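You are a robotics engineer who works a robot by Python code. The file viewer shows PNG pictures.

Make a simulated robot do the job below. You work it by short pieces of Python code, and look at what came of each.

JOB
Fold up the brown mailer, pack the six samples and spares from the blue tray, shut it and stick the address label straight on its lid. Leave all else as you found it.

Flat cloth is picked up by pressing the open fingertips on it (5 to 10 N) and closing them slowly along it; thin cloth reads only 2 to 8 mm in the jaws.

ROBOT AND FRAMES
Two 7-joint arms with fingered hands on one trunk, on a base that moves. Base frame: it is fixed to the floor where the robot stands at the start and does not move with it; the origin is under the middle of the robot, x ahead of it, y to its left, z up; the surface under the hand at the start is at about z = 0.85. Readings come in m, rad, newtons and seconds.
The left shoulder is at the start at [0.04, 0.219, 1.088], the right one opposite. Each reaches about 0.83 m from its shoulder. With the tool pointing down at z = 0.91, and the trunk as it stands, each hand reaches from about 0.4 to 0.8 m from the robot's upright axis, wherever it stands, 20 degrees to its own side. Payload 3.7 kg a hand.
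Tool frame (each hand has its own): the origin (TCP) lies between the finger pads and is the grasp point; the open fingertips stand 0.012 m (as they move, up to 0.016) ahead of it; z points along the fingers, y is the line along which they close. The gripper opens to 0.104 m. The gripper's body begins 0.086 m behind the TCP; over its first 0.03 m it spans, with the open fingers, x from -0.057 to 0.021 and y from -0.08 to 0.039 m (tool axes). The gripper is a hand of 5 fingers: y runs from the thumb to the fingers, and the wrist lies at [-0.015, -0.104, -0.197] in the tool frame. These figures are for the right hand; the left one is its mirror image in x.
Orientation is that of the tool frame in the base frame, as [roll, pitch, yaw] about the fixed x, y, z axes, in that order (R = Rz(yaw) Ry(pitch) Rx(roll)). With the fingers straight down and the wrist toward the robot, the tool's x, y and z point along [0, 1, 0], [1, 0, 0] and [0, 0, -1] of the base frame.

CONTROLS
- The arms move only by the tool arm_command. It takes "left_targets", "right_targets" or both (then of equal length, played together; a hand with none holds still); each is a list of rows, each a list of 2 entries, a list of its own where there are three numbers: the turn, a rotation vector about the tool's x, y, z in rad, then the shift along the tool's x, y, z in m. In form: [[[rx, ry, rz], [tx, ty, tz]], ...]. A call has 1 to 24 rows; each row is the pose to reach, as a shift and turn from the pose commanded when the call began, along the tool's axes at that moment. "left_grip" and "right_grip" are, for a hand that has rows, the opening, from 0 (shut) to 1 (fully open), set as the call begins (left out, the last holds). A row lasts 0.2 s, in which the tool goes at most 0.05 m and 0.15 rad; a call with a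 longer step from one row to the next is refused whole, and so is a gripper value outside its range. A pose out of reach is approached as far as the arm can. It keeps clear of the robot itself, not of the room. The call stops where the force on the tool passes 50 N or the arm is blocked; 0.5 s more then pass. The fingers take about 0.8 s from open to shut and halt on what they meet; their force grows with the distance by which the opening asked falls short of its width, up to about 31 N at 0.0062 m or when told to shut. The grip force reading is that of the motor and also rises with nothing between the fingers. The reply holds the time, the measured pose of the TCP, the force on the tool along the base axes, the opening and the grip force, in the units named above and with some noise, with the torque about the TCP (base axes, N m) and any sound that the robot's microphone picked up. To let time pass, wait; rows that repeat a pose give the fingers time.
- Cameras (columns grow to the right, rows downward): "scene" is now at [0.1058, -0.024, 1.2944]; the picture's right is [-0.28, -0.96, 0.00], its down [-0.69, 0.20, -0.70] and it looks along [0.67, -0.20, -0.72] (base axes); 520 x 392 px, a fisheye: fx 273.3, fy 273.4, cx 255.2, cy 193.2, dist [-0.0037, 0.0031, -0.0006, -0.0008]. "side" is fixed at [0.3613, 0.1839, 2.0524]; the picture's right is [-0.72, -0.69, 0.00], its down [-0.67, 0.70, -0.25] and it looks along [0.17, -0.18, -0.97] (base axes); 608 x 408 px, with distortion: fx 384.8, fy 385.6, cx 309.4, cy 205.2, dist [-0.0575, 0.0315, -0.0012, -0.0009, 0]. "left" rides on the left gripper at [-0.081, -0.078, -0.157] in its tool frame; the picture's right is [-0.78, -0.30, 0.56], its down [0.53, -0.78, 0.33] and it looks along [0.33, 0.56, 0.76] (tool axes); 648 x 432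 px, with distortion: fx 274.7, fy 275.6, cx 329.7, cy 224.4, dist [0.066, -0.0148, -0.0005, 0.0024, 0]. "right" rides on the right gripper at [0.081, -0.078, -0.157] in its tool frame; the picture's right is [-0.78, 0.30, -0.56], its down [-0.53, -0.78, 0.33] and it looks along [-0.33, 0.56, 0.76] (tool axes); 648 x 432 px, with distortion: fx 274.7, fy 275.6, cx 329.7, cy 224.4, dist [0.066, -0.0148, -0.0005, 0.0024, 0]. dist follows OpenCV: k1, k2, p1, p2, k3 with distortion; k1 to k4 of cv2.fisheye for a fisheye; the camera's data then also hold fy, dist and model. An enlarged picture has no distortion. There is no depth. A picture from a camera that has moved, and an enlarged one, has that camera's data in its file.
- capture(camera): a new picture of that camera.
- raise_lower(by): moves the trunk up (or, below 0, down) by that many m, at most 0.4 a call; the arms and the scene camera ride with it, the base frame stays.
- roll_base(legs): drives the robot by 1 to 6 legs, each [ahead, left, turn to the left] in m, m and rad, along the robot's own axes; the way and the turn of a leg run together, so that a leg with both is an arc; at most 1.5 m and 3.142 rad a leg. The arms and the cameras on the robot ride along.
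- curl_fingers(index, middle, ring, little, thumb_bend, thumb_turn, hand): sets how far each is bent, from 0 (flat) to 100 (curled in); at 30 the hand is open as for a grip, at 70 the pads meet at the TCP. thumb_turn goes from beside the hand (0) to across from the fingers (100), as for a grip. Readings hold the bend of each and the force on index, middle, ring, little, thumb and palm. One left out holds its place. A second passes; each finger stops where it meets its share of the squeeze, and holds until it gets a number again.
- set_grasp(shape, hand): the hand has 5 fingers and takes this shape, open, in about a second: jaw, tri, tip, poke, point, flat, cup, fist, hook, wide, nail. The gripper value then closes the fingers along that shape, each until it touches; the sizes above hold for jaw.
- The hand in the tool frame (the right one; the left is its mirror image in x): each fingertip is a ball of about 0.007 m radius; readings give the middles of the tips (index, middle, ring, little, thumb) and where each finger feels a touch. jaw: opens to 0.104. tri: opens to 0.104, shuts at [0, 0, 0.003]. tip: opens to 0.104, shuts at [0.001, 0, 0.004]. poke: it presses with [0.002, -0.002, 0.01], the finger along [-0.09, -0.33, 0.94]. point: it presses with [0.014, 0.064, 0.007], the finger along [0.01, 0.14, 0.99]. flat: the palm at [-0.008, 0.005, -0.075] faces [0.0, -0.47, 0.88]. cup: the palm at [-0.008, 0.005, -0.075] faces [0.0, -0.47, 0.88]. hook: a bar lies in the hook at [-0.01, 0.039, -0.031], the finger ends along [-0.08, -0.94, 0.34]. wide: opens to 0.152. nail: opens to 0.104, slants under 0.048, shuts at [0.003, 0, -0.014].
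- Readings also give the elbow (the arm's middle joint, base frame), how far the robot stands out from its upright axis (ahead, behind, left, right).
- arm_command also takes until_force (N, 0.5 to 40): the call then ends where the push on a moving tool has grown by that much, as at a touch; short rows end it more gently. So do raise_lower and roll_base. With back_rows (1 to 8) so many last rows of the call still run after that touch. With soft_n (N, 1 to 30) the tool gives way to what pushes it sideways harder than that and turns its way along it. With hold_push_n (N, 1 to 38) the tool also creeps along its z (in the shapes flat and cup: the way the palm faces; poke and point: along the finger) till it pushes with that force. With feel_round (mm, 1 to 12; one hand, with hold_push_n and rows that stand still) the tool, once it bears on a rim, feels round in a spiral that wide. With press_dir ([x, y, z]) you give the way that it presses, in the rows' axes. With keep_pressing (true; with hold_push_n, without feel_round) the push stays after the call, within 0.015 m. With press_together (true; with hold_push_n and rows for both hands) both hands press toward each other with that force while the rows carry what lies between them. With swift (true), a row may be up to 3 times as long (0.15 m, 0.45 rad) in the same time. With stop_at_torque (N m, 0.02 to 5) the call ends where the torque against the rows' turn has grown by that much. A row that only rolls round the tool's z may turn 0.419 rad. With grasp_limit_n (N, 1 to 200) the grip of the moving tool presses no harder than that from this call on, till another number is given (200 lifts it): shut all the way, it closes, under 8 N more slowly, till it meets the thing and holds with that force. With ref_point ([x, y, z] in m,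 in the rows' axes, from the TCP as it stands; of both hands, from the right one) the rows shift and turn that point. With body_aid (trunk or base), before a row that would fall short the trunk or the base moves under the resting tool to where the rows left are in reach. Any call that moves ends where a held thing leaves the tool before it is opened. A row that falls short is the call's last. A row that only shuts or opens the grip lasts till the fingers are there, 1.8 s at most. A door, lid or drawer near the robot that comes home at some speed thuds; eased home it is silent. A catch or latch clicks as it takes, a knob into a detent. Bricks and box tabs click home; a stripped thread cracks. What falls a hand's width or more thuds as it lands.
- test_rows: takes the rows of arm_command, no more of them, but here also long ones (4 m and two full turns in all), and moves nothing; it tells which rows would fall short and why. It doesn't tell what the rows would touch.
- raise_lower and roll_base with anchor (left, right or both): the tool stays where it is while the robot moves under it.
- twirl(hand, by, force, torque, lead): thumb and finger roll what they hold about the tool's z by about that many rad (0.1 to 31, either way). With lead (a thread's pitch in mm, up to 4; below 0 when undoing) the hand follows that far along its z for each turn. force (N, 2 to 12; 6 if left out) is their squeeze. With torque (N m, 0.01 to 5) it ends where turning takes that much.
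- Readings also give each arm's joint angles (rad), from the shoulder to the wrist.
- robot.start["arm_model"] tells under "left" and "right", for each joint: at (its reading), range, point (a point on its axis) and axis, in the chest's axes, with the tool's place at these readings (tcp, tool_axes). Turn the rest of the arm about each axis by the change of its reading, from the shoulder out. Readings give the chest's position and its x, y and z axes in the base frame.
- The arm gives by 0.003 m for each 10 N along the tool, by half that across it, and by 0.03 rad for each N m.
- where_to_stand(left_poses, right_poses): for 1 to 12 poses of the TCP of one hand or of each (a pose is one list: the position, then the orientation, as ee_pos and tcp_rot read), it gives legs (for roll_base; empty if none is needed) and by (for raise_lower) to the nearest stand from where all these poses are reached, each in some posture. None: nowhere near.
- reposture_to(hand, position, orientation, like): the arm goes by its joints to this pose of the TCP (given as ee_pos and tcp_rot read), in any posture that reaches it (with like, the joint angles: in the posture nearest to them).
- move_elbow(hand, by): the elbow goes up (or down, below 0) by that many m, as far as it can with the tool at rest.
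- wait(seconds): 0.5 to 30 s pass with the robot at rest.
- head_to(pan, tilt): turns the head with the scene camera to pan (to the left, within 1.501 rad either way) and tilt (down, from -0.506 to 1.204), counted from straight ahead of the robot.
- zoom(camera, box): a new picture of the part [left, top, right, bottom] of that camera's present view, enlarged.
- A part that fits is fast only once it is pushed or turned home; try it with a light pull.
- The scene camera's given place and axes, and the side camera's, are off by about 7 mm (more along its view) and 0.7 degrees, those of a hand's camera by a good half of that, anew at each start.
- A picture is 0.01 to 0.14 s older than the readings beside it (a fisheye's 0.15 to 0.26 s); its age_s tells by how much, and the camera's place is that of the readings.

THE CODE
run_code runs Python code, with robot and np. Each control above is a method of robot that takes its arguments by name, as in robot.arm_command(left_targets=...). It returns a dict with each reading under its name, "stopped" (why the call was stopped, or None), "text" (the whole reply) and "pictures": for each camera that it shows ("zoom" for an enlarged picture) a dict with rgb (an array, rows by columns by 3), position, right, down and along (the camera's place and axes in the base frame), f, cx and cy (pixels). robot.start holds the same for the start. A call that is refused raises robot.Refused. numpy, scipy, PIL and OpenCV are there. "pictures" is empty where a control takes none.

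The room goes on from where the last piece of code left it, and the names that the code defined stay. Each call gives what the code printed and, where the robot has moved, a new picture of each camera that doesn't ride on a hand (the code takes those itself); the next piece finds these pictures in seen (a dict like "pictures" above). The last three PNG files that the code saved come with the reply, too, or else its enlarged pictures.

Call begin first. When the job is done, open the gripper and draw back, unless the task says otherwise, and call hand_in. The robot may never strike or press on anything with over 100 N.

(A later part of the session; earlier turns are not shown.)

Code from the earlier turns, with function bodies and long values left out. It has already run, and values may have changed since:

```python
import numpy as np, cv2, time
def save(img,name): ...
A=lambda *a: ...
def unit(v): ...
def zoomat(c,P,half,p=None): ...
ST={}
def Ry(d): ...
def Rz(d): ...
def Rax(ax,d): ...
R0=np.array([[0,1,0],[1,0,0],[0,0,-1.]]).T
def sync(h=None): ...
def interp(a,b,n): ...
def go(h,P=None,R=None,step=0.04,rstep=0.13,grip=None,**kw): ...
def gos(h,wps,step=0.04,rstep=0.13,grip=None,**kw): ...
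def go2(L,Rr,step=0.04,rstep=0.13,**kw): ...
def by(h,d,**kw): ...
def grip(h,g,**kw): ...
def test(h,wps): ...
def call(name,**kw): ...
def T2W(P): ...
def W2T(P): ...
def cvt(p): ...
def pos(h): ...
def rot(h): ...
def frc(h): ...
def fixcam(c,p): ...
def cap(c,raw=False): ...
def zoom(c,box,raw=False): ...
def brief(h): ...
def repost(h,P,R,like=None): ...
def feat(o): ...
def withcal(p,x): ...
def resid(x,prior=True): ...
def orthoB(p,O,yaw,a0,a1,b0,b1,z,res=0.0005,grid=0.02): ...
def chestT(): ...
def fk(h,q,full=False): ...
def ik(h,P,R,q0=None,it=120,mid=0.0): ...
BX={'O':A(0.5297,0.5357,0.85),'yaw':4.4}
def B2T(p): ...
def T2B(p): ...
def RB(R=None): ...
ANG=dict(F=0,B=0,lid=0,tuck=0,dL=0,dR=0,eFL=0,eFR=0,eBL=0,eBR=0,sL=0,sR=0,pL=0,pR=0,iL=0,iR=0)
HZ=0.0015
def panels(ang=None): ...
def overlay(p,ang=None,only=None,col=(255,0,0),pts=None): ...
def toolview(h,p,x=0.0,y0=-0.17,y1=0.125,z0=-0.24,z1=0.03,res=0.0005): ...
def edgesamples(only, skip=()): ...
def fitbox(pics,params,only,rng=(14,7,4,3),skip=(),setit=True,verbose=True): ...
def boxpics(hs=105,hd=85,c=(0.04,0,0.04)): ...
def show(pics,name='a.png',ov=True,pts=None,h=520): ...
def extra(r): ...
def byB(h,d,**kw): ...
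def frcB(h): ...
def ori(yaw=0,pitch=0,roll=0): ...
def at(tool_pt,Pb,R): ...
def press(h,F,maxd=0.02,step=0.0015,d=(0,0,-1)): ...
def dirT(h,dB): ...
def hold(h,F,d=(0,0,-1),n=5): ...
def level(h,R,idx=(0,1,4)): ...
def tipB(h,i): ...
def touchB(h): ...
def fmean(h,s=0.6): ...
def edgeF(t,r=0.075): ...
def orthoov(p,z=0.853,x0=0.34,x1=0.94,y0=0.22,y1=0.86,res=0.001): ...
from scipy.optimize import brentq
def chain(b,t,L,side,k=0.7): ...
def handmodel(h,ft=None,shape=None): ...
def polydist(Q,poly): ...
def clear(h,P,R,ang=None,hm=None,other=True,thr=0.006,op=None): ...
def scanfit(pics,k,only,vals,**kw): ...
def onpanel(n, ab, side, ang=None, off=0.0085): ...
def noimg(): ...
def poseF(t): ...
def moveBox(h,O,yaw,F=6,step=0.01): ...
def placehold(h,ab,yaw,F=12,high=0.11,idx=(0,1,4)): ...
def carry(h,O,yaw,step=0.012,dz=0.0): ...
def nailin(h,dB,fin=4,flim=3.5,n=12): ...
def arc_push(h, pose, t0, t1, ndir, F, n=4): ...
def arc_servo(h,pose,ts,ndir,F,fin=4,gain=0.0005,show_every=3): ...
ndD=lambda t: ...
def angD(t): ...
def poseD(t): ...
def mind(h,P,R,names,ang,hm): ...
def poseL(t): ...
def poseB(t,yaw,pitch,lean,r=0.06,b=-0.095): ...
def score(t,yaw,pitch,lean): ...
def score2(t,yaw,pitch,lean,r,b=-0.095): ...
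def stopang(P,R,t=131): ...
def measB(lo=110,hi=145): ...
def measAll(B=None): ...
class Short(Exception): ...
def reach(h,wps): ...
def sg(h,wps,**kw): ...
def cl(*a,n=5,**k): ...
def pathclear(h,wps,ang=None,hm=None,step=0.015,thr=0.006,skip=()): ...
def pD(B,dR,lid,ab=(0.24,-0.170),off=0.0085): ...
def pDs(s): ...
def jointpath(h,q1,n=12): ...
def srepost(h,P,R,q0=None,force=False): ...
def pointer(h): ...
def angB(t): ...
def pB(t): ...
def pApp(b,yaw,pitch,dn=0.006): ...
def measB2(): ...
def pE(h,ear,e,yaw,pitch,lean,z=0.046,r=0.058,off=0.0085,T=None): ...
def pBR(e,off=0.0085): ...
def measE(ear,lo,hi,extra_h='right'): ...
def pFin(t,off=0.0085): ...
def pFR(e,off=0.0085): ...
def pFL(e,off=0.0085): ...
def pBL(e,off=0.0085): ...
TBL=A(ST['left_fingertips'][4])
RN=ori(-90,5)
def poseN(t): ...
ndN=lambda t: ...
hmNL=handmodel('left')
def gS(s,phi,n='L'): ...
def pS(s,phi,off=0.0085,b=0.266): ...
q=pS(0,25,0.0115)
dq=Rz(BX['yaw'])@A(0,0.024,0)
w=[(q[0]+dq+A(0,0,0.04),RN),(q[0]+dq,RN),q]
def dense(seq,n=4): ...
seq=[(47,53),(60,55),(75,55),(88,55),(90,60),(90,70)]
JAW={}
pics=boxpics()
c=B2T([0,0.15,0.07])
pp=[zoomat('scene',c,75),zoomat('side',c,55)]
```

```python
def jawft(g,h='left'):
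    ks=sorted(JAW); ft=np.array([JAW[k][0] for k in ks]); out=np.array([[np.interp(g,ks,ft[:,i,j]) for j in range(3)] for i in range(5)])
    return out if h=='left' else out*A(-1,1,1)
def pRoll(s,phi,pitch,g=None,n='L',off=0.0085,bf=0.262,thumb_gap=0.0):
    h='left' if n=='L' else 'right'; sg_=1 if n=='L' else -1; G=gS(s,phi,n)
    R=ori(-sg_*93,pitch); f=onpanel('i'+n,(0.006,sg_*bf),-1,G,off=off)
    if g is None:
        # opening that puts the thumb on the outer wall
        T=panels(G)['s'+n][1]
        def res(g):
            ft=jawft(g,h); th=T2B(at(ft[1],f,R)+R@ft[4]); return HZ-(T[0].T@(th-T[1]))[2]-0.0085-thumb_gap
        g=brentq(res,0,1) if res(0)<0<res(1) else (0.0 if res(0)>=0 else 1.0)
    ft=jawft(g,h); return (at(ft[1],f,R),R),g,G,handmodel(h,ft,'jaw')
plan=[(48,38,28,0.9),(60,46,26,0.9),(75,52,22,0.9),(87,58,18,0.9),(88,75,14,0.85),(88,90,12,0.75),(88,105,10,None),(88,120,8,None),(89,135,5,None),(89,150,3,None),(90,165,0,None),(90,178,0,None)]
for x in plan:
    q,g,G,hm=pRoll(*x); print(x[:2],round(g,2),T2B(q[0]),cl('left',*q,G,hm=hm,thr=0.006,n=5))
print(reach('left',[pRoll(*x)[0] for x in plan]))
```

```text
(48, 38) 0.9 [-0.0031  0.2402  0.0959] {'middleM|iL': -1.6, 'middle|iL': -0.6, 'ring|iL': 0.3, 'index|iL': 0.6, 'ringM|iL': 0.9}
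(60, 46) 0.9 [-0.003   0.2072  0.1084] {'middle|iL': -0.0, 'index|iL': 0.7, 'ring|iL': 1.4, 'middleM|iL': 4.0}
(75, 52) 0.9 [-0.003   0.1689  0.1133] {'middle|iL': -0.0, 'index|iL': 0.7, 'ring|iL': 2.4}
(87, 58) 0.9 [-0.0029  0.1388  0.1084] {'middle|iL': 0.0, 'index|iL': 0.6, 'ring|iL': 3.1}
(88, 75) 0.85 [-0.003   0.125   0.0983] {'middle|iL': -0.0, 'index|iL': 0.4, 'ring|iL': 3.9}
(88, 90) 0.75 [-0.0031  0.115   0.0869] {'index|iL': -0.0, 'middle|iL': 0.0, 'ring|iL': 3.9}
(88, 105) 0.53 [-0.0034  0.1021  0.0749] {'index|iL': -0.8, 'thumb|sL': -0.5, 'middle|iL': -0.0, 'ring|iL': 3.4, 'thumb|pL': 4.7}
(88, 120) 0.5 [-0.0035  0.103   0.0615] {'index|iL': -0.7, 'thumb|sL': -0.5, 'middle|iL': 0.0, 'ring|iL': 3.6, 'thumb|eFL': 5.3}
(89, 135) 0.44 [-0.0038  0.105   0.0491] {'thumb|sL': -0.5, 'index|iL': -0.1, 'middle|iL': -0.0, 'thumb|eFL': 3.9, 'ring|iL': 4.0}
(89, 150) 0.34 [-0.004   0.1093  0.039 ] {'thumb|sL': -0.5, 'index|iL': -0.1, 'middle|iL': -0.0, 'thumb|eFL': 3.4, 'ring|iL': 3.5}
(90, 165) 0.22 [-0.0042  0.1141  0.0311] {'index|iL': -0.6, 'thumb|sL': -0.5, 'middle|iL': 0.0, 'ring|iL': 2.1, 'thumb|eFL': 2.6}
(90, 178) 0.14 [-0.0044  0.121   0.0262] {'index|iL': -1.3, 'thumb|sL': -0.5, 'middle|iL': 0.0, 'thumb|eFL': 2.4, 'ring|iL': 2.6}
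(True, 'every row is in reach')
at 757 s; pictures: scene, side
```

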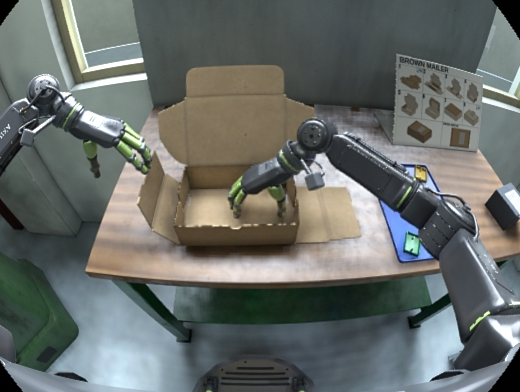

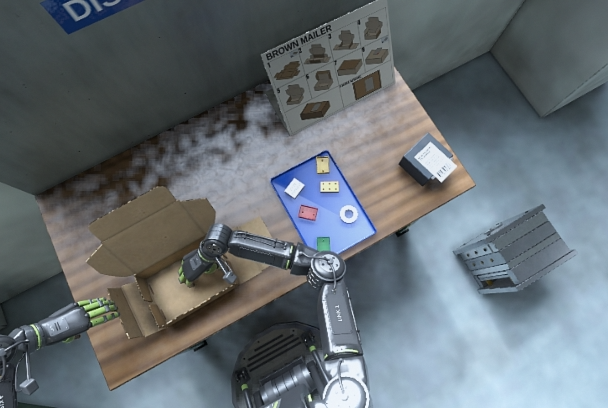

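```python
grip('left',0.78,quiet=True)
q=pRoll(48,38,30,0.78,off=0.02)[0]; w=[(q[0]+A(0,0.01,0.045),q[1]),q]
print(pathclear('left',w,thr=0.005)); sg('left',w,step=0.02,quiet=True)
ph1=[(48,38,30),(60,46,27),(75,52,22),(87,58,18),(88,75,14),(88,90,12)]
r=sg('left',[pRoll(*x,0.78)[0] for x in [ph1[0]]+dense(ph1,3)],until_force=5); print(fmean('left'),ST['left_finger forces'])
def rollstep(x,h='left',n='L',**kw):
    q,g,G,hm=pRoll(*x,None,n=n,**kw); r=go(h,*q,step=0.006,grip=g,quiet=True)
    print(x,round(g,2),frcB(h).round(1),ST[h+'_finger forces'],'gap',ST[h+'_finger_gap'],'mid',tipB(h,1),'th',tipB(h,4)); return r
if not r['stopped']:
    for x,tg in (((88,98,11),0.012),((88,108,10),0.001),((88,122,8),0.0),((89,135,5),0.0)):
        rollstep(x,thumb_gap=tg)
        if np.linalg.norm(frcB('left'))>7: break
c=B2T([0,0.11,0.05]); pp=[zoomat('scene',c,60),zoomat('side',c,50),zoomat('right',c,190)]; show(pp,h=430,ov=False)
```

```text
{}
L p=[0.5117 0.6894 0.9312] f=[-0.4  0.4  2.1] gap=0.0809 gf=0.1 ff=[0.1, 1.7, 0.0, 0.0, 0.0, 0.1]
[-0.25 -0.59  1.8 ] [0.1, 2.1, 0.0, 0.0, 0.0, 0.1]
(88, 98, 11) 0.64 [-0.7 -0.2  2.6] [0.9, 1.0, 0.0, 0.1, 0.0, 0.0] gap 0.0648 mid [0.0039 0.0639 0.0788] th [-0.0038  0.1443  0.0651]
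(88, 108, 10) 0.53 [-0.2  2.7  1.8] [1.8, 0.4, 0.0, 0.0, 5.2, 0.0] gap 0.0519 mid [0.003  0.0673 0.0693] th [-0.0046  0.1347  0.0604]
(88, 122, 8) 0.49 [ 0.5 -0.8  1.4] [0.1, 1.6, 0.1, 0.0, 0.0, 0.0] gap 0.0513 mid [0.0049 0.0693 0.0557] th [-0.0025  0.1357  0.049 ]
(89, 135, 5) 0.44 [0.1 3.5 3.8] [1.1, 0.3, 0.4, 0.0, 4.5, 0.0] gap 0.0431 mid [0.0054 0.0782 0.0435] th [-0.0032  0.1348  0.04  ]
at 772 s; pictures: scene, side, a.png
```

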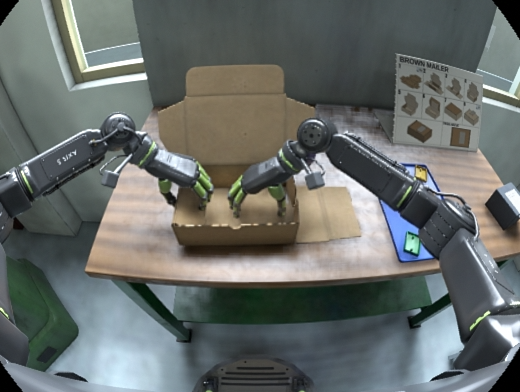

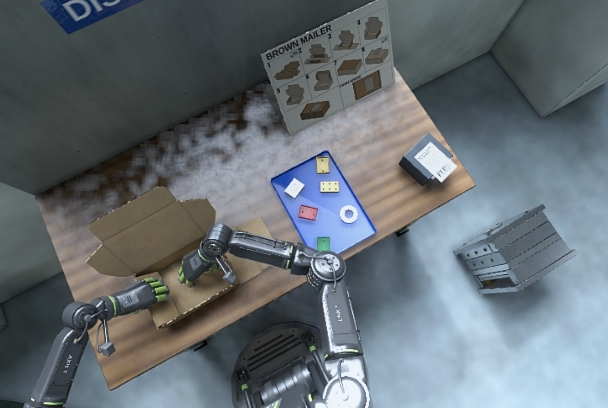

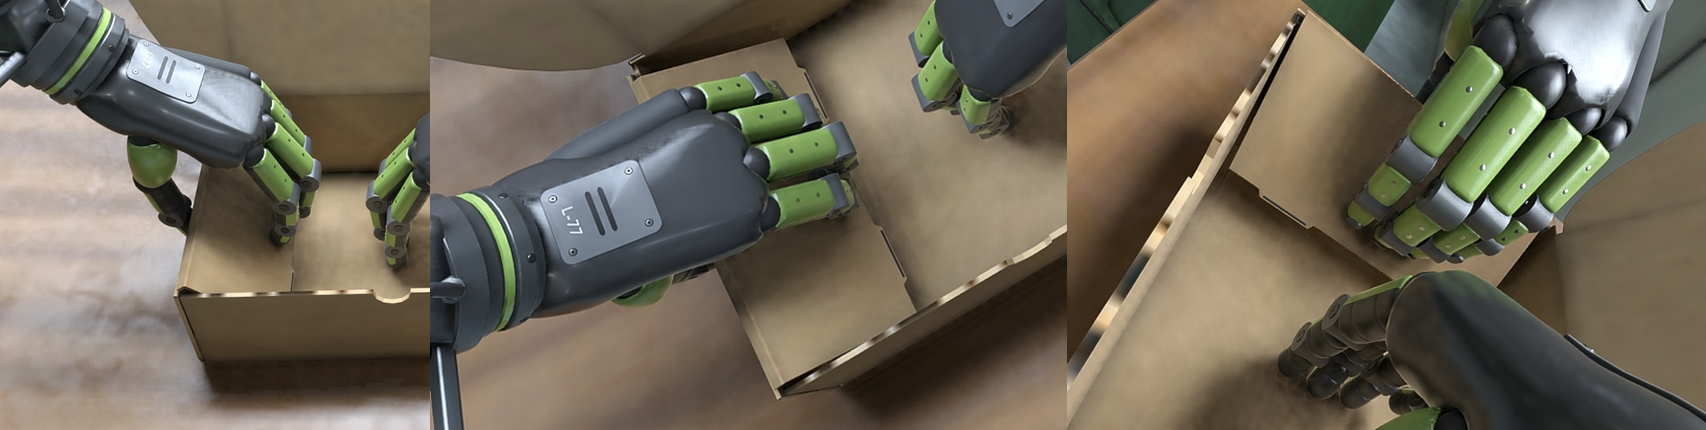

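```python
for x in ((89,146,3),(90,157,0),(90,167,0),(90,176,0)):
    rollstep(x,thumb_gap=0.001)
    if np.linalg.norm(frcB('left'))>9: break
c=B2T([0,0.115,0.02]); pp=[zoomat('scene',c,50),zoomat('side',c,50),zoomat('right',B2T([-0.04,0.115,0.01]),80)]; show(pp,h=430,ov=False)
```

```text
(89, 146, 3) 0.38 [-0.6  3.   4.8] [1.2, 0.2, 0.2, 0.1, 3.3, 0.0] gap 0.0359 mid [0.0048 0.0875 0.0346] th [-0.0036  0.135   0.0337]
(90, 157, 0) 0.3 [0.2 5.8 5.2] [1.8, 0.1, 0.0, 0.0, 7.7, 0.1] gap 0.0294 mid [0.0041 0.0953 0.0285] th [-0.0053  0.1336  0.0308]
(90, 167, 0) 0.21 [0.9 7.5 6. ] [2.0, 0.0, 0.1, 0.0, 8.8, 0.0] gap 0.0228 mid [0.0051 0.1045 0.0251] th [-0.0042  0.1345  0.0264]
at 775 s; pictures: scene, side, a.png
```

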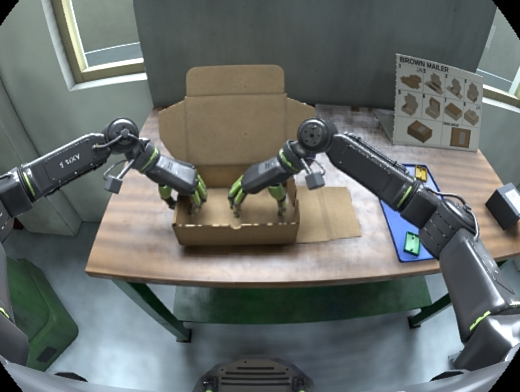

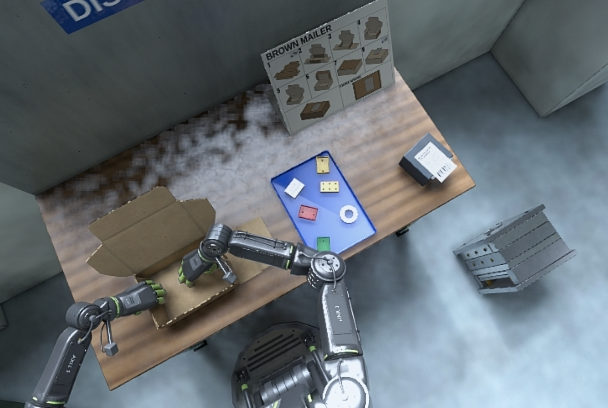

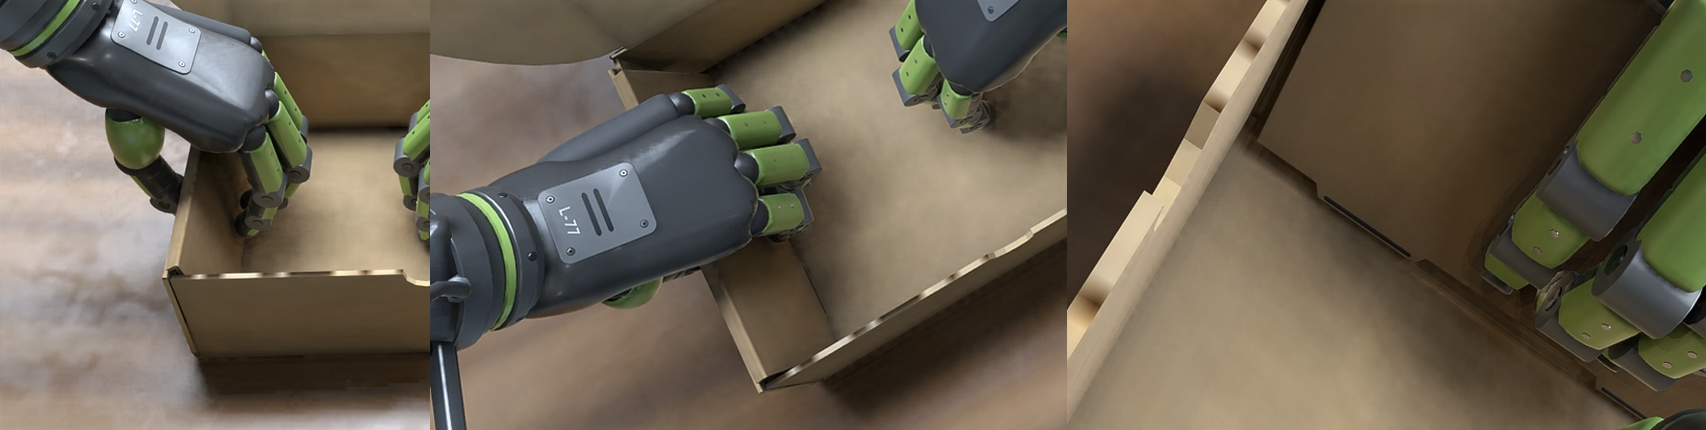

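```python
byB('left',[0,0.002,0.0015]); print(ST['left_finger forces'])
for g,d in ((0.15,0.003),(0.09,0.003)):
    r=byB('left',[0,d,0],grip=g,grasp_limit_n=14); print(ST['left_finger forces'],tipB('left',0),tipB('left',1),tipB('left',4))
pp=[zoomat('scene',B2T([0,0.115,0.02]),50),zoomat('right',B2T([-0.04,0.115,0.01]),80)]; show(pp,h=430,ov=False)
```

```text
L p=[0.5118 0.6915 0.8753] f=[ 0.2 -0.8  1.7] gap=0.0219 gf=1.3 ff=[0.8, 0.2, 0.0, 0.0, 0.4, 0.0]
[0.8, 0.2, 0.0, 0.0, 0.4, 0.0]
L p=[0.5112 0.6984 0.8745] f=[ 1.7  3.8 -0.4] gap=0.0202 gf=14.1 ff=[2.3, 0.1, 0.0, 0.0, 6.7, 0.0]
[2.3, 0.1, 0.0, 0.0, 6.7, 0.0] [-0.0115  0.1127  0.0223] [0.0052 0.1111 0.0218] [-0.0061  0.1352  0.024 ]
L p=[0.5098 0.6984 0.8745] f=[1.  2.2 0.1] gap=0.0141 gf=14.1 ff=[4.1, 2.0, 0.1, 0.0, 7.8, 0.0]
[4.1, 2.0, 0.1, 0.0, 7.8, 0.0] [-0.013   0.1146  0.0216] [0.0038 0.1137 0.0211] [-0.0064  0.1336  0.0229]
at 778 s; pictures: scene, side, a.png
```

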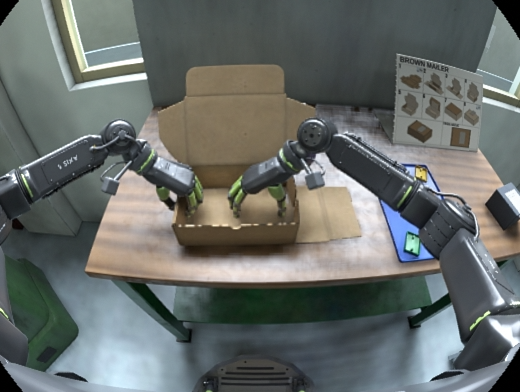

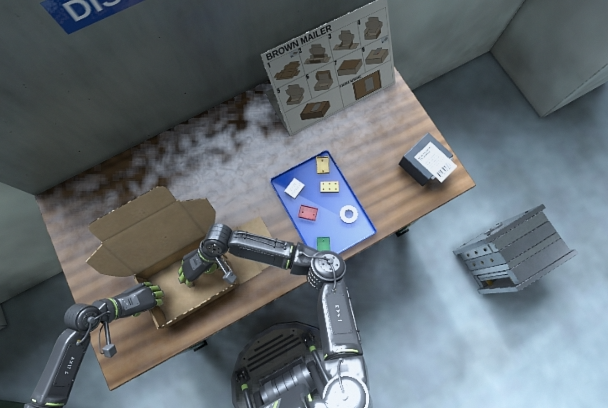

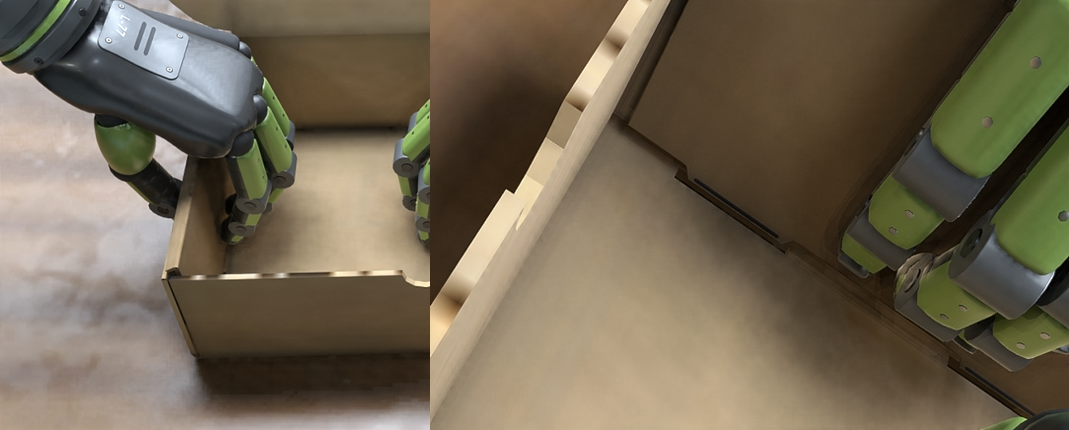

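```python
def gam(im,g=0.55): return (255*(np.asarray(im)/255.)**g).astype(np.uint8)
z1=zoomat('right',B2T([-0.042,0.118,0.004]),40); z2=zoomat('scene',B2T([-0.07,0.122,0.07]),30); z3=zoomat('left',B2T([-0.075,0.122,0.06]),80)
print(z1['f'],z1['position'],T2B(z1['position']))
save(np.hstack([gam(z1['rgb']),cv2.resize(gam(z2['rgb'][130:390,130:390],0.8),(436,436),interpolation=cv2.INTER_CUBIC)[:z1['rgb'].shape[0]]]),'a.png'); save(gam(z3['rgb'],0.7),'b.png')
print(ST['text'][-300:])
```

```text
2242.9 [0.4524 0.4457 1.0233] [-0.0735 -0.1256  0.1733]
-0.524]
trunk travel left (down, up): [-0.406, 0.066]
robot x, y, heading: [0.1861, 0.4958, -0.309]
stands out: [0.573, 0.341, 0.51, 0.396]
chest position: [0.1914, 0.4978, 1.1667]
chest axes: [[0.9529, -0.3034, -0.0011], [0.3034, 0.9529, -0.001], [0.0014, 0.0006, 1.0]]
head pan, tilt: [0.002, 0.85]
at 778 s; pictures: a.png, b.png
```

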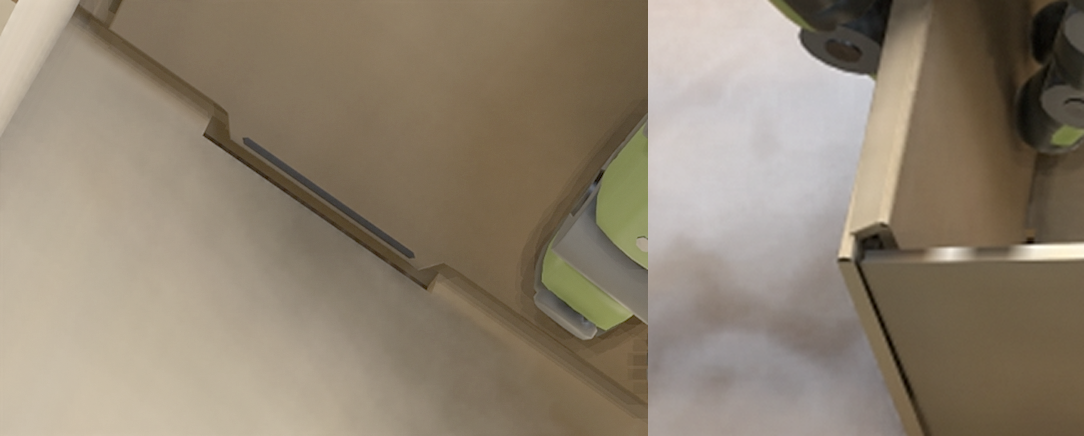

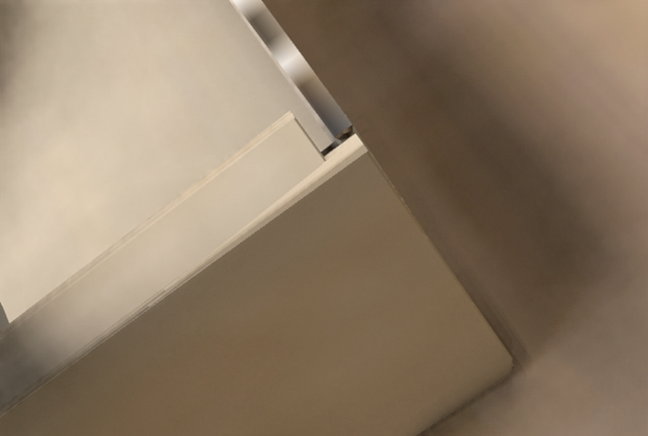

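```python
r=grip('left',0.0,grasp_limit_n=22)
for k in range(4):
    r=byB('left',[0,0,-0.002]); print(tipB('left',0),tipB('left',4))
    if 'click' in r['text'] or frcB('left')[2]>16: break
def tabpics():
    z1=zoomat('right',B2T([-0.042,0.118,0.004]),40); z2=zoomat('scene',B2T([-0.07,0.122,0.07]),30)
    save(np.hstack([gam(z1['rgb']),cv2.resize(gam(z2['rgb'][130:390,130:390],0.8),(436,436),interpolation=cv2.INTER_CUBIC)[:z1['rgb'].shape[0]]]),'a.png')
tabpics()
```

```text
L p=[0.5105 0.6997 0.8758] f=[1.1 1.1 0.2] gap=0.0093 gf=21.6 ff=[8.9, 5.1, 0.1, 0.1, 16.0, 0.0]
L p=[0.5106 0.6996 0.8756] f=[-0.5  2.6  1. ] gap=0.0089 gf=21.9 ff=[9.1, 5.2, 0.6, 0.1, 16.6, 0.1]
[-0.0115  0.1168  0.0222] [-0.0048  0.1337  0.0252]
L p=[0.5109 0.6993 0.8753] f=[-1.4  2.6  5.3] gap=0.0090 gf=22.0 ff=[9.0, 5.4, 0.5, 0.0, 18.7, 0.1]
[-0.0111  0.1165  0.0219] [-0.0055  0.1341  0.0231]
L p=[0.5108 0.6981 0.8744] f=[-2.2  3.5 10. ] gap=0.0090 gf=22.0 ff=[9.3, 5.9, 0.5, 0.1, 19.4, 0.0]
[-0.0113  0.1153  0.021 ] [-0.0057  0.1329  0.0222]
L p=[0.5108 0.698  0.8741] f=[-2.1  4.4 13.3] gap=0.0093 gf=22.0 ff=[9.5, 6.0, 0.5, 0.0, 20.4, 0.1]
[-0.0113  0.1152  0.0207] [-0.0057  0.1328  0.0219]
at 780 s; pictures: scene, side, a.png
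```

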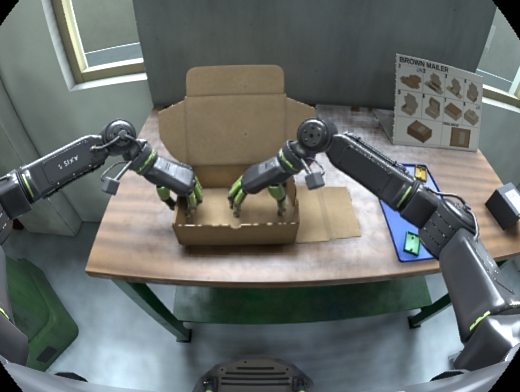

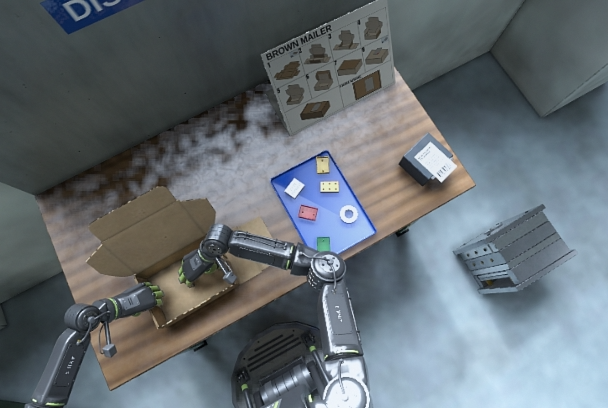

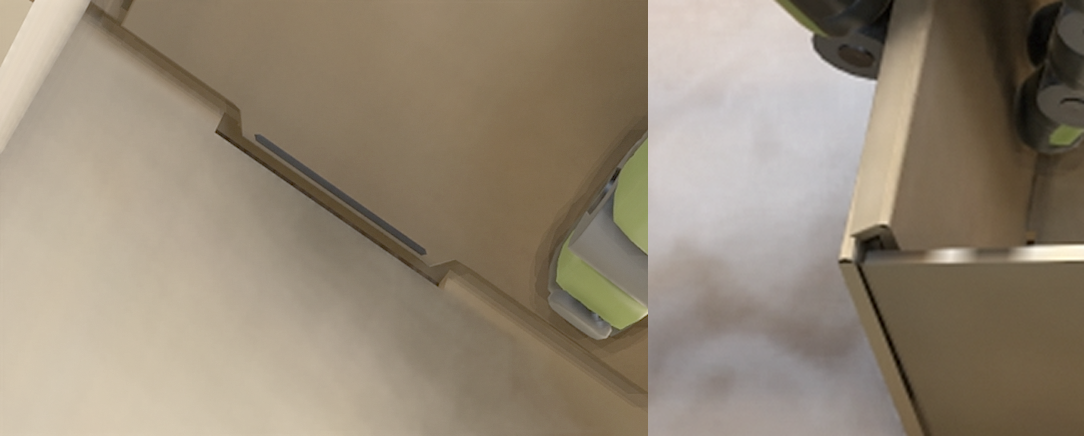

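```python
byB('left',[0,0,0.007],step=0.002); grip('left',0.0,grasp_limit_n=7); print(tipB('left',0),tipB('left',4))
sync('right'); by('right',[0,0,0.02],step=0.005,quiet=True); by('right',[0,0,0.09],quiet=True)
call('set_grasp',shape='poke',hand='right'); call('wait',seconds=0.6)
TP=A(ST['right_fingertips'][0]); hmK=handmodel('right'); print(ST['right_fingertips'],brief('left'))
ANG.update(sL=90,pL=66,iL=114); sync('left')
out=[]
for a in (-0.068,-0.058):
  for yaw in (0,20,40,60,80,100):
    for pitch in (0,15,30):
        for lean in (0,-12,-24):
            R=Rz(BX['yaw'])@Rax([0,1,0],lean)@Rz(yaw)@Ry(-pitch)@R0; P=at(TP,[a,0.120,0.0865],R)
            d=clear('right',P,R,hm=hmK,thr=0.02)
            m=min([(v,k) for k,v in d.items() if not k.startswith('index|') or 'other' in k]+[(20,'')])
            if m[0]>4:
                q,e=ik('right',P,R,it=60); out.append((round(e,3),round(np.degrees(np.arccos(-(R@unit([-0.09,-0.33,0.94]))[2]))),m,a,yaw,pitch,lean))
out.sort()
for o in out[:12]: print(o)
```

```text
L p=[0.5103 0.697  0.8752] f=[-1.2  1.4  0.9] gap=0.0092 gf=22.7 ff=[9.1, 6.3, 0.8, 0.0, 17.9, 0.0]
L p=[0.5102 0.6968 0.8754] f=[ 0.  -1.   0.9] gap=0.0105 gf=7.6 ff=[2.4, 2.1, 0.6, 0.0, 4.6, 0.1]
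[-0.0134  0.1125  0.0224] [-0.0064  0.1323  0.0233]
  stopped: stopped in row 4 (right hand): the held thing left the tool; the commanded pose is now the measured one
[[0.0022, 0.0003, 0.0029], [-0.0087, -0.0036, -0.0458], [-0.025, -0.0074, -0.0548], [-0.0363, -0.0078, -0.0611], [0.0055, -0.003, -0.0408]] L p=[0.5108 0.6983 0.876 ] f=[-0.  -0.5  0.4] gap=0.0093 gf=6.5 ff=[2.1, 2.1, 0.3, 0.1, 4.0, 0.0]
(0.0, 7, (6.7, 'ringP|other:palm'), -0.068, 40, 15, 0)
(0.0, 7, (9.2, 'middleP|other:palm'), -0.068, 20, 15, 0)
(0.0, 7, (10.1, 'middleP|other:palm'), -0.058, 0, 0, -24)
(0.0, 7, (11.7, 'middleP|other:palm'), -0.068, 0, 15, 0)
(0.0, 7, (14.2, 'indexM|iL'), -0.068, 0, 0, -24)
(0.0, 9, (9.2, 'middleP|other:palm'), -0.068, 0, 0, -12)
(0.0, 9, (12.6, 'middleP|other:palm'), -0.058, 0, 15, -12)
(0.0, 9, (14.5, 'indexM|iL'), -0.068, 0, 15, -12)
(0.0, 12, (7.7, 'middleP|other:palm'), -0.068, 20, 0, -12)
(0.0, 12, (8.3, 'ringP|other:palm'), -0.058, 40, 30, 0)
(0.0, 12, (10.0, 'middleP|other:palm'), -0.058, 20, 15, -12)
(0.0, 12, (10.3, 'littleP|other:palm'), -0.068, 60, 30, 0)
at 787 s; pictures: scene, side
```

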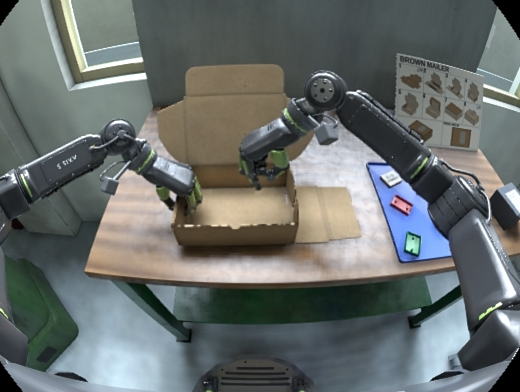

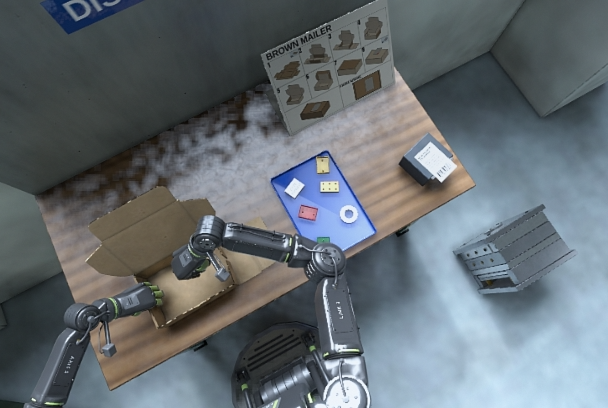

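```python
pics=boxpics(); fitbox(pics,['x','y','yaw'],['iR','tuck','dL','F'],rng=(7,4,3))
R=ori(28,22); P=at(TP,[-0.066,0.1212,0.0905],R)
w=[(at(TP,[-0.09,0.02,0.14],R),R),(P+A(-0.008,0,0.02),R),(P+A(0,0,0.004),R)]
print(pathclear('right',w,hm=hmK,thr=0.012),reach('right',w+[(P+A(0,0,-0.012),R)]))
sg('right',w,step=0.02)
for k in range(14):
    r=by('right',[0,0,-0.0015],quiet=True); f=frcB('right')
    print(k,tipB('right',0),f.round(1),ST['right_finger forces'][0],frcB('left').round(1))
    if 'click' in r['text'] or f[2]>20 or r['stopped']: break
z2=zoomat('scene',B2T([-0.04,0.122,0.05]),50); z3=zoomat('right',B2T([-0.06,0.122,0.06]),110); show([z2,z3],ov=False,h=430)
```

```text
fit [0.5218 0.5744 0.85  ] 1.99 {} n 319 inl 0.71
{'index|pL': 6.4, 'index|iL': 6.4, 'index|sL': 9.4, 'middleP|other:palm': 14.3} (True, 'every row is in reach')
R p=[0.4501 0.6917 0.9442] f=[ 0.6  0.2 -0.3] gap=0.0002 gf=0.0 ff=[0.0, 0.0, 0.0, 0.1, 0.0, 0.0]
0 [-0.0689  0.1241  0.0912] [-0.3  1.2  0.6] 0.0 [0.6 1.  0.6]
1 [-0.0681  0.1233  0.0899] [-0.   0.4  1. ] 0.0 [ 0.5 -0.1  1. ]
2 [-0.0692  0.1232  0.0882] [-0.1 -0.1 -0.3] 0.1 [-0.5  0.5  0.4]
3 [-0.0687  0.1236  0.0861] [-0.1 -0.7  0.7] 0.7 [-0.7  0.4  1.8]
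4 [-0.068   0.1228  0.0862] [-0.9  1.1  3.2] 2.4 [ 0.5 -1.5  1. ]
5 [-0.0686  0.1217  0.0868] [-2.2 -1.5  6.5] 6.5 [0.6 0.1 1.4]
6 [-0.0663  0.1222  0.0868] [-2.5 -1.2  9.5] 8.8 [-0.1  0.6  0.3]
7 [-0.067   0.1213  0.087 ] [ 0.6  0.3 10.2] 10.1 [-0.1 -0.3  0.1]
8 [-0.0664  0.1216  0.0856] [ 4.5 -0.6 12.8] 13.1 [ 0.   1.  -0.2]
9 [-0.0685  0.1203  0.0878] [ 3.7  0.9 14.7] 14.0 [-0.6  0.  -0.3]
10 [-0.0726  0.1208  0.0841] [ 0.3  3.2 13.2] 13.3 [ 0.9 -0.7  0.3]
  > heard: click, click, click, click
11 [-0.0721  0.1236  0.0854] [-0.9  3.8 16.6] 17.2 [ 0.8 -2.  -0.2]
at 798 s; pictures: scene, side, a.png
```

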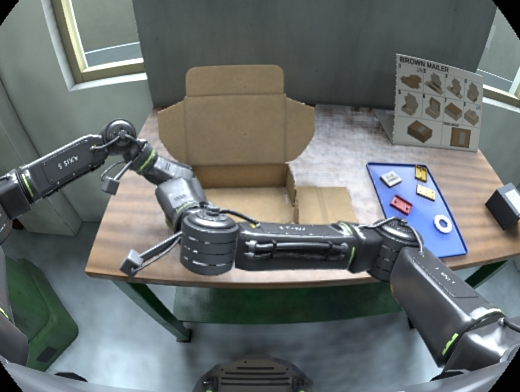

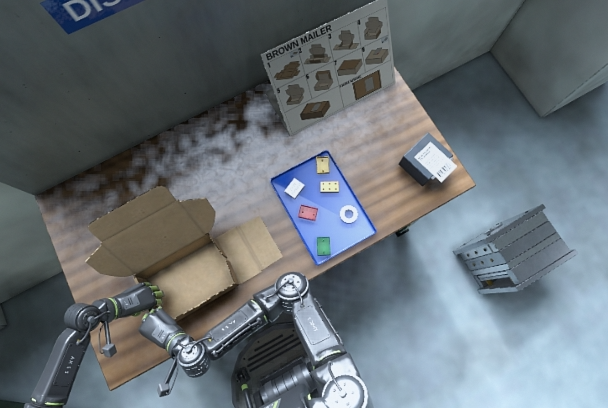

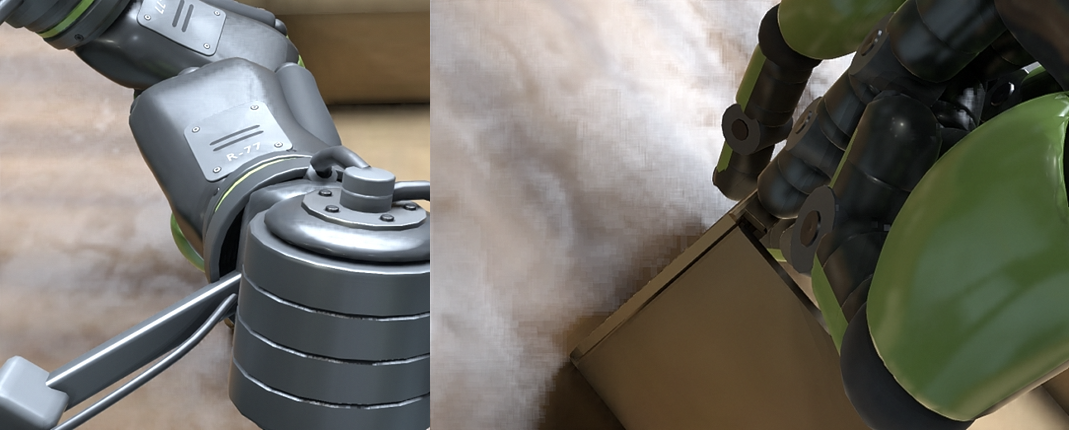

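```python
r=by('right',[0,0,-0.002]); 
by('right',[0,0,0.02],step=0.004,quiet=True)
sg('right',[(at(TP,[-0.09,0.02,0.14],R),R),(B2T([0.0,-0.05,0.10]),ori(88,0))],step=0.025,quiet=True)
z1=zoomat('right',B2T([-0.042,0.118,0.004]),40)
grip('left',0.3); call('wait',seconds=1.0)
z2=zoomat('right',B2T([-0.042,0.118,0.004]),40); z3=zoomat('scene',B2T([-0.07,0.122,0.07]),30)
save(np.hstack([gam(z1['rgb']),gam(z2['rgb']),cv2.resize(gam(z3['rgb'][130:390,130:390],0.8),(436,436),interpolation=cv2.INTER_CUBIC)[:z1['rgb'].shape[0]]]),'a.png')
```

```text
R p=[0.4488 0.6943 0.9362] f=[-2.5  3.4 17.9] gap=0.0002 gf=0.2 ff=[18.4, 0.0, 0.0, 0.0, 0.0, 0.0]
L p=[0.5102 0.698  0.8764] f=[ 1.1 -0.2  0.1] gap=0.0321 gf=0.1 ff=[0.1, 0.0, 0.0, 0.1, 0.1, 0.0]
at 806 s; pictures: scene, side, a.png
```

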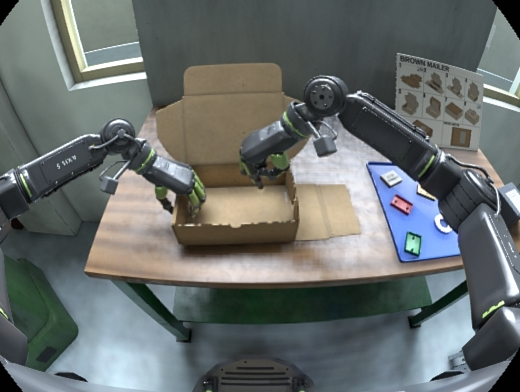

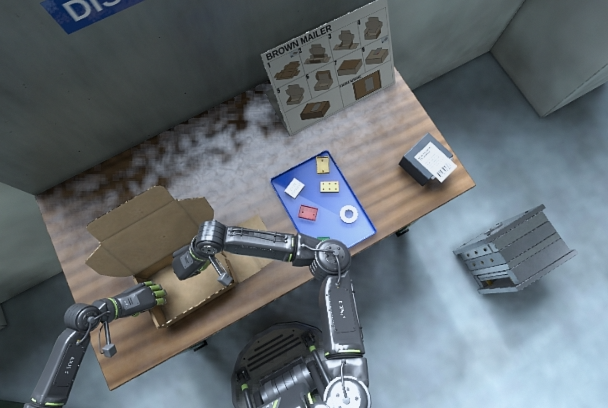

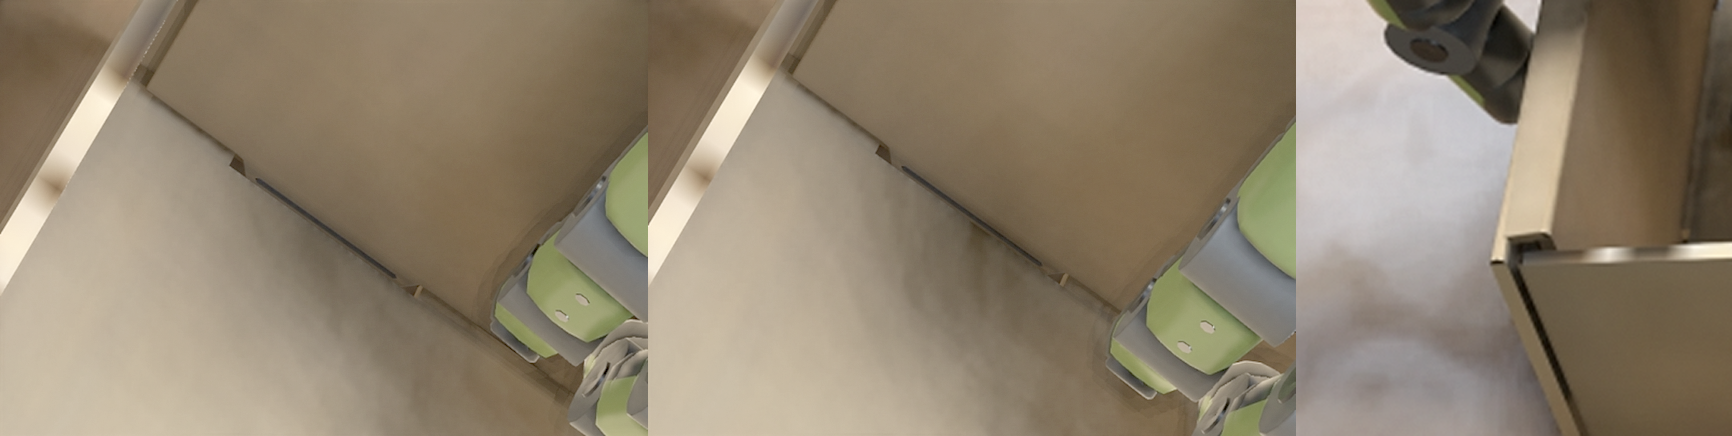

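```python
ANG.update(sL=90,pL=90,iL=90,eFL=90,eBL=90)
sg('right',[(A(0.50,0.33,1.03),ori(88,0))],quiet=True)
sync('left'); by('left',[0,0,0.085],step=0.02,quiet=True); grip('left',0.8,grasp_limit_n=200,quiet=True)
call('set_grasp',shape='nail',hand='right'); grip('right',0.42,quiet=True)
pics=boxpics(); fitbox(pics,['x','y','yaw','B'],['iR','tuck','dL','dR','F'],rng=(10,7,4,3))
placehold('left',(-0.005,0.044),-88,F=18,high=0.11)
pics=boxpics(); fitbox(pics,['x','y','yaw','B','F'],['iR','tuck','dL','dR','F'],rng=(7,4,3)); show(pics)
measE('eFR',60,110,None); measE('eBR',60,110,None)
TBR=A(ST['right_fingertips'][4]); hmNR=handmodel('right')
RN=ori(90,7)
P0=at(TBR+A(0,0.005,0.009),[0.0,-0.2805-0.008,0.0],RN)
w=[(P0+A(0,0,0.08),RN),(P0+A(0,0,0.015),RN)]
print(pathclear('right',w),reach('right',w),P0)
sg('right',w,quiet=True); go('right',P0+A(0,0,0.003),RN,step=0.004)
nailin('right',[0,1,0],flim=6,n=11)
print(ST.get('right_touch'),brief('left'))
```

```text
fit [0.5245 0.5747 0.85  ] 3.16 {'B': np.float64(84.0)} n 375 inl 0.71
{'thumb|floor': 0.5, 'index|floor': 1.0, 'middle|floor': 1.0, 'thumb|table': 3.5, 'index|table': 4.0, 'middle|table': 4.0, 'ring|floor': 5.7, 'thumbP|iL': 7.9}
L p=[0.518  0.6165 0.8641] f=[-3.4  3.6 19.6] gap=0.0835 gf=0.1 ff=[0.1, 11.1, 0.0, 0.0, 8.6, 0.0]
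fit [0.5249 0.5748 0.85  ] 3.14 {'B': np.float64(84.2), 'F': np.float64(87.1)} n 374 inl 0.7
scan eFR 84.0 0.837 median 0.344
fit [0.5249 0.5748 0.85  ] 3.14 {'eFR': np.float64(84.2)} n 56 inl 0.86
scan eBR 86.0 0.93 median 0.417
fit [0.5249 0.5748 0.85  ] 3.14 {'eBR': np.float64(84.8)} n 61 inl 0.7
{} (True, 'every row is in reach') [0.5409 0.3126 0.8476]
R p=[0.5393 0.3125 0.851 ] f=[ 0.8  0.5 -0.4] gap=0.0431 gf=0.1 ff=[0.0, 0.1, 0.1, 0.0, 0.0, 0.0]
down [-0.0003 -0.2937  0.0091] [0.1, 0.0, 0.0, 0.0, 1.9, 0.1]
in 8 [-0.0008 -0.2856  0.0084] [-0.1 -8.7  6. ] [0.0, 0.0, 0.0, 0.0, 12.6, 0.0]
[None, None, None, None, [-0.0018, -0.0291, -0.0079]] L p=[0.5179 0.6143 0.8634] f=[ 0.9  0.9 18.4] gap=0.0793 gf=0.5 ff=[0.1, 7.6, 0.1, 0.0, 10.9, 0.0]
at 829 s; pictures: scene, side, a.png
```

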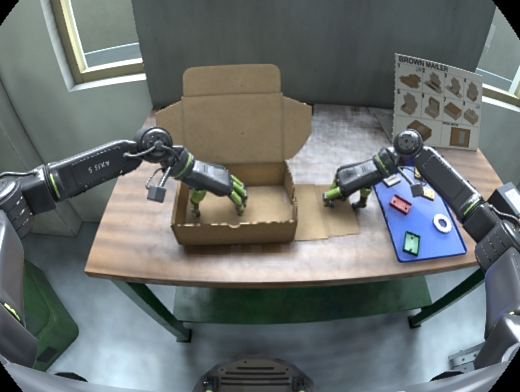

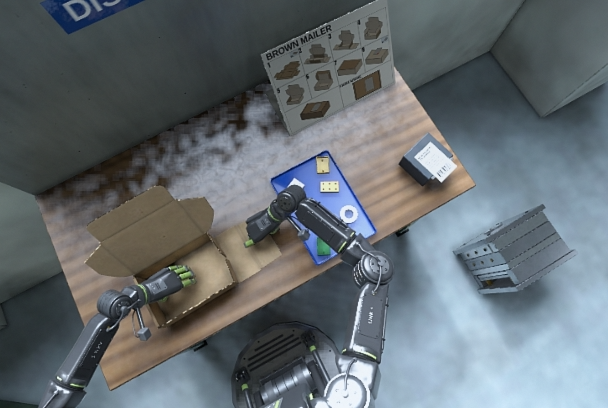

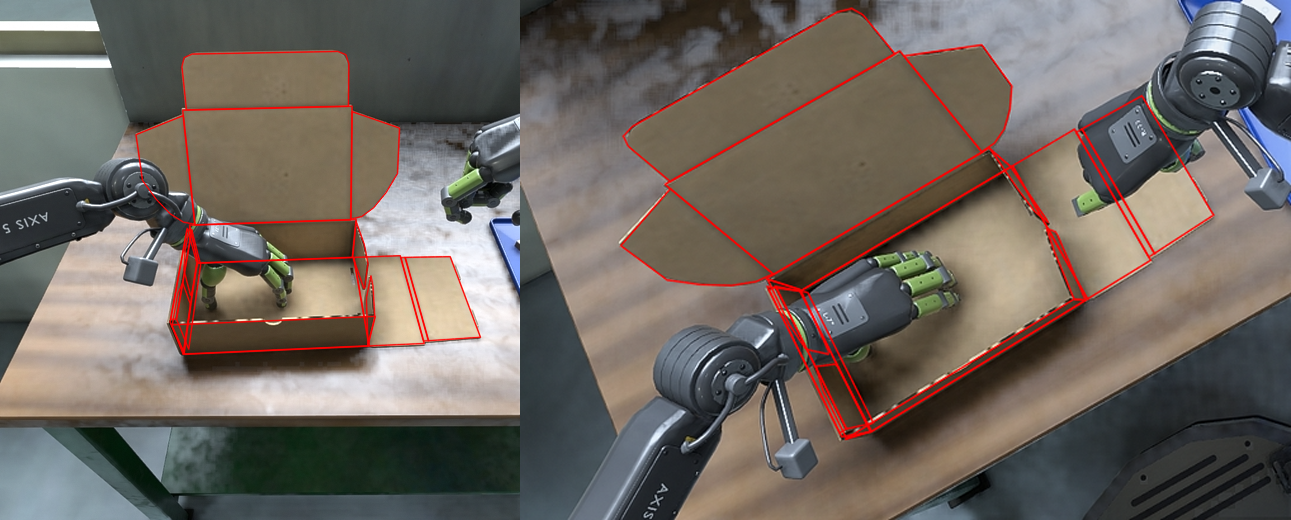

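```python
def poseN(t):
    a=np.radians(t); return B2T([0,-0.2045-0.076*np.cos(a),0.076*np.sin(a)]),RN
ndN=lambda t: A(0,np.cos(np.radians(t)),-np.sin(np.radians(t)))
th=arc_servo('right',poseN,np.r_[np.arange(0,12,1.5),np.arange(12,66.1,2.0)],ndN,7.0,gain=0.0004,show_every=6)
byB('right',[0,-0.006,0.014],step=0.003,quiet=True); byB('right',[0,-0.045,0.005],step=0.01); call('wait',seconds=0.6)
pics=boxpics(); fitbox(pics,['x','y','yaw'],['tuck','dL','dR','F','sL'],rng=(7,4,3))
c=B2T([0,-0.2,0.03]); pp=[zoomat('scene',c,70),zoomat('side',c,55),zoomat('right',c,200)]
ANG['pR']=12; scanfit(pp,'iR',['iR'],np.arange(-12,50,1.0)); fitbox(pp,['iR','sR'],['iR','sR'],rng=(5,4,3))
show(pp,h=400)
```

```text
1.5 [-0.     -0.2859  0.0082] [ 0.8 -9.3  2.6] 10.4 [-0.0014, -0.0262, -0.0069]
10.5 [-0.0007 -0.2834  0.0192] [ 0.6 -8.6  0.4] 7.9 [-0.0019, -0.0254, -0.0061]
22.0 [ 0.     -0.2788  0.0349] [-1.  -6.9  1.8] 8.9 [0.0029, -0.0241, -0.0103]
34.0 [ 0.0015 -0.2717  0.0478] [ 0.7 -5.7  1. ] 8.1 [0.0038, -0.0244, -0.0098]
46.0 [ 0.0005 -0.2573  0.0621] [ 0.6 -5.1  3.7] 10.3 [0.0016, -0.0258, -0.0093]
58.0 [-0.001  -0.2453  0.0711] [ 0.3 -4.4  4.2] 8.4 [-0.0003, -0.0253, -0.0095]
R p=[0.5397 0.3219 0.9333] f=[-0.2  0.4  0.8] gap=0.0433 gf=0.1 ff=[0.0, 0.1, 0.0, 0.1, 0.0, 0.1]
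fit [0.5251 0.577  0.85  ] 3.15 {} n 343 inl 0.68
scan iR 21.0 0.981 median 0.6
fit [0.5251 0.577  0.85  ] 3.15 {'iR': np.float64(21.1), 'sR': np.float64(-0.3)} n 139 inl 0.59
at 853 s; pictures: scene, side, a.png
```

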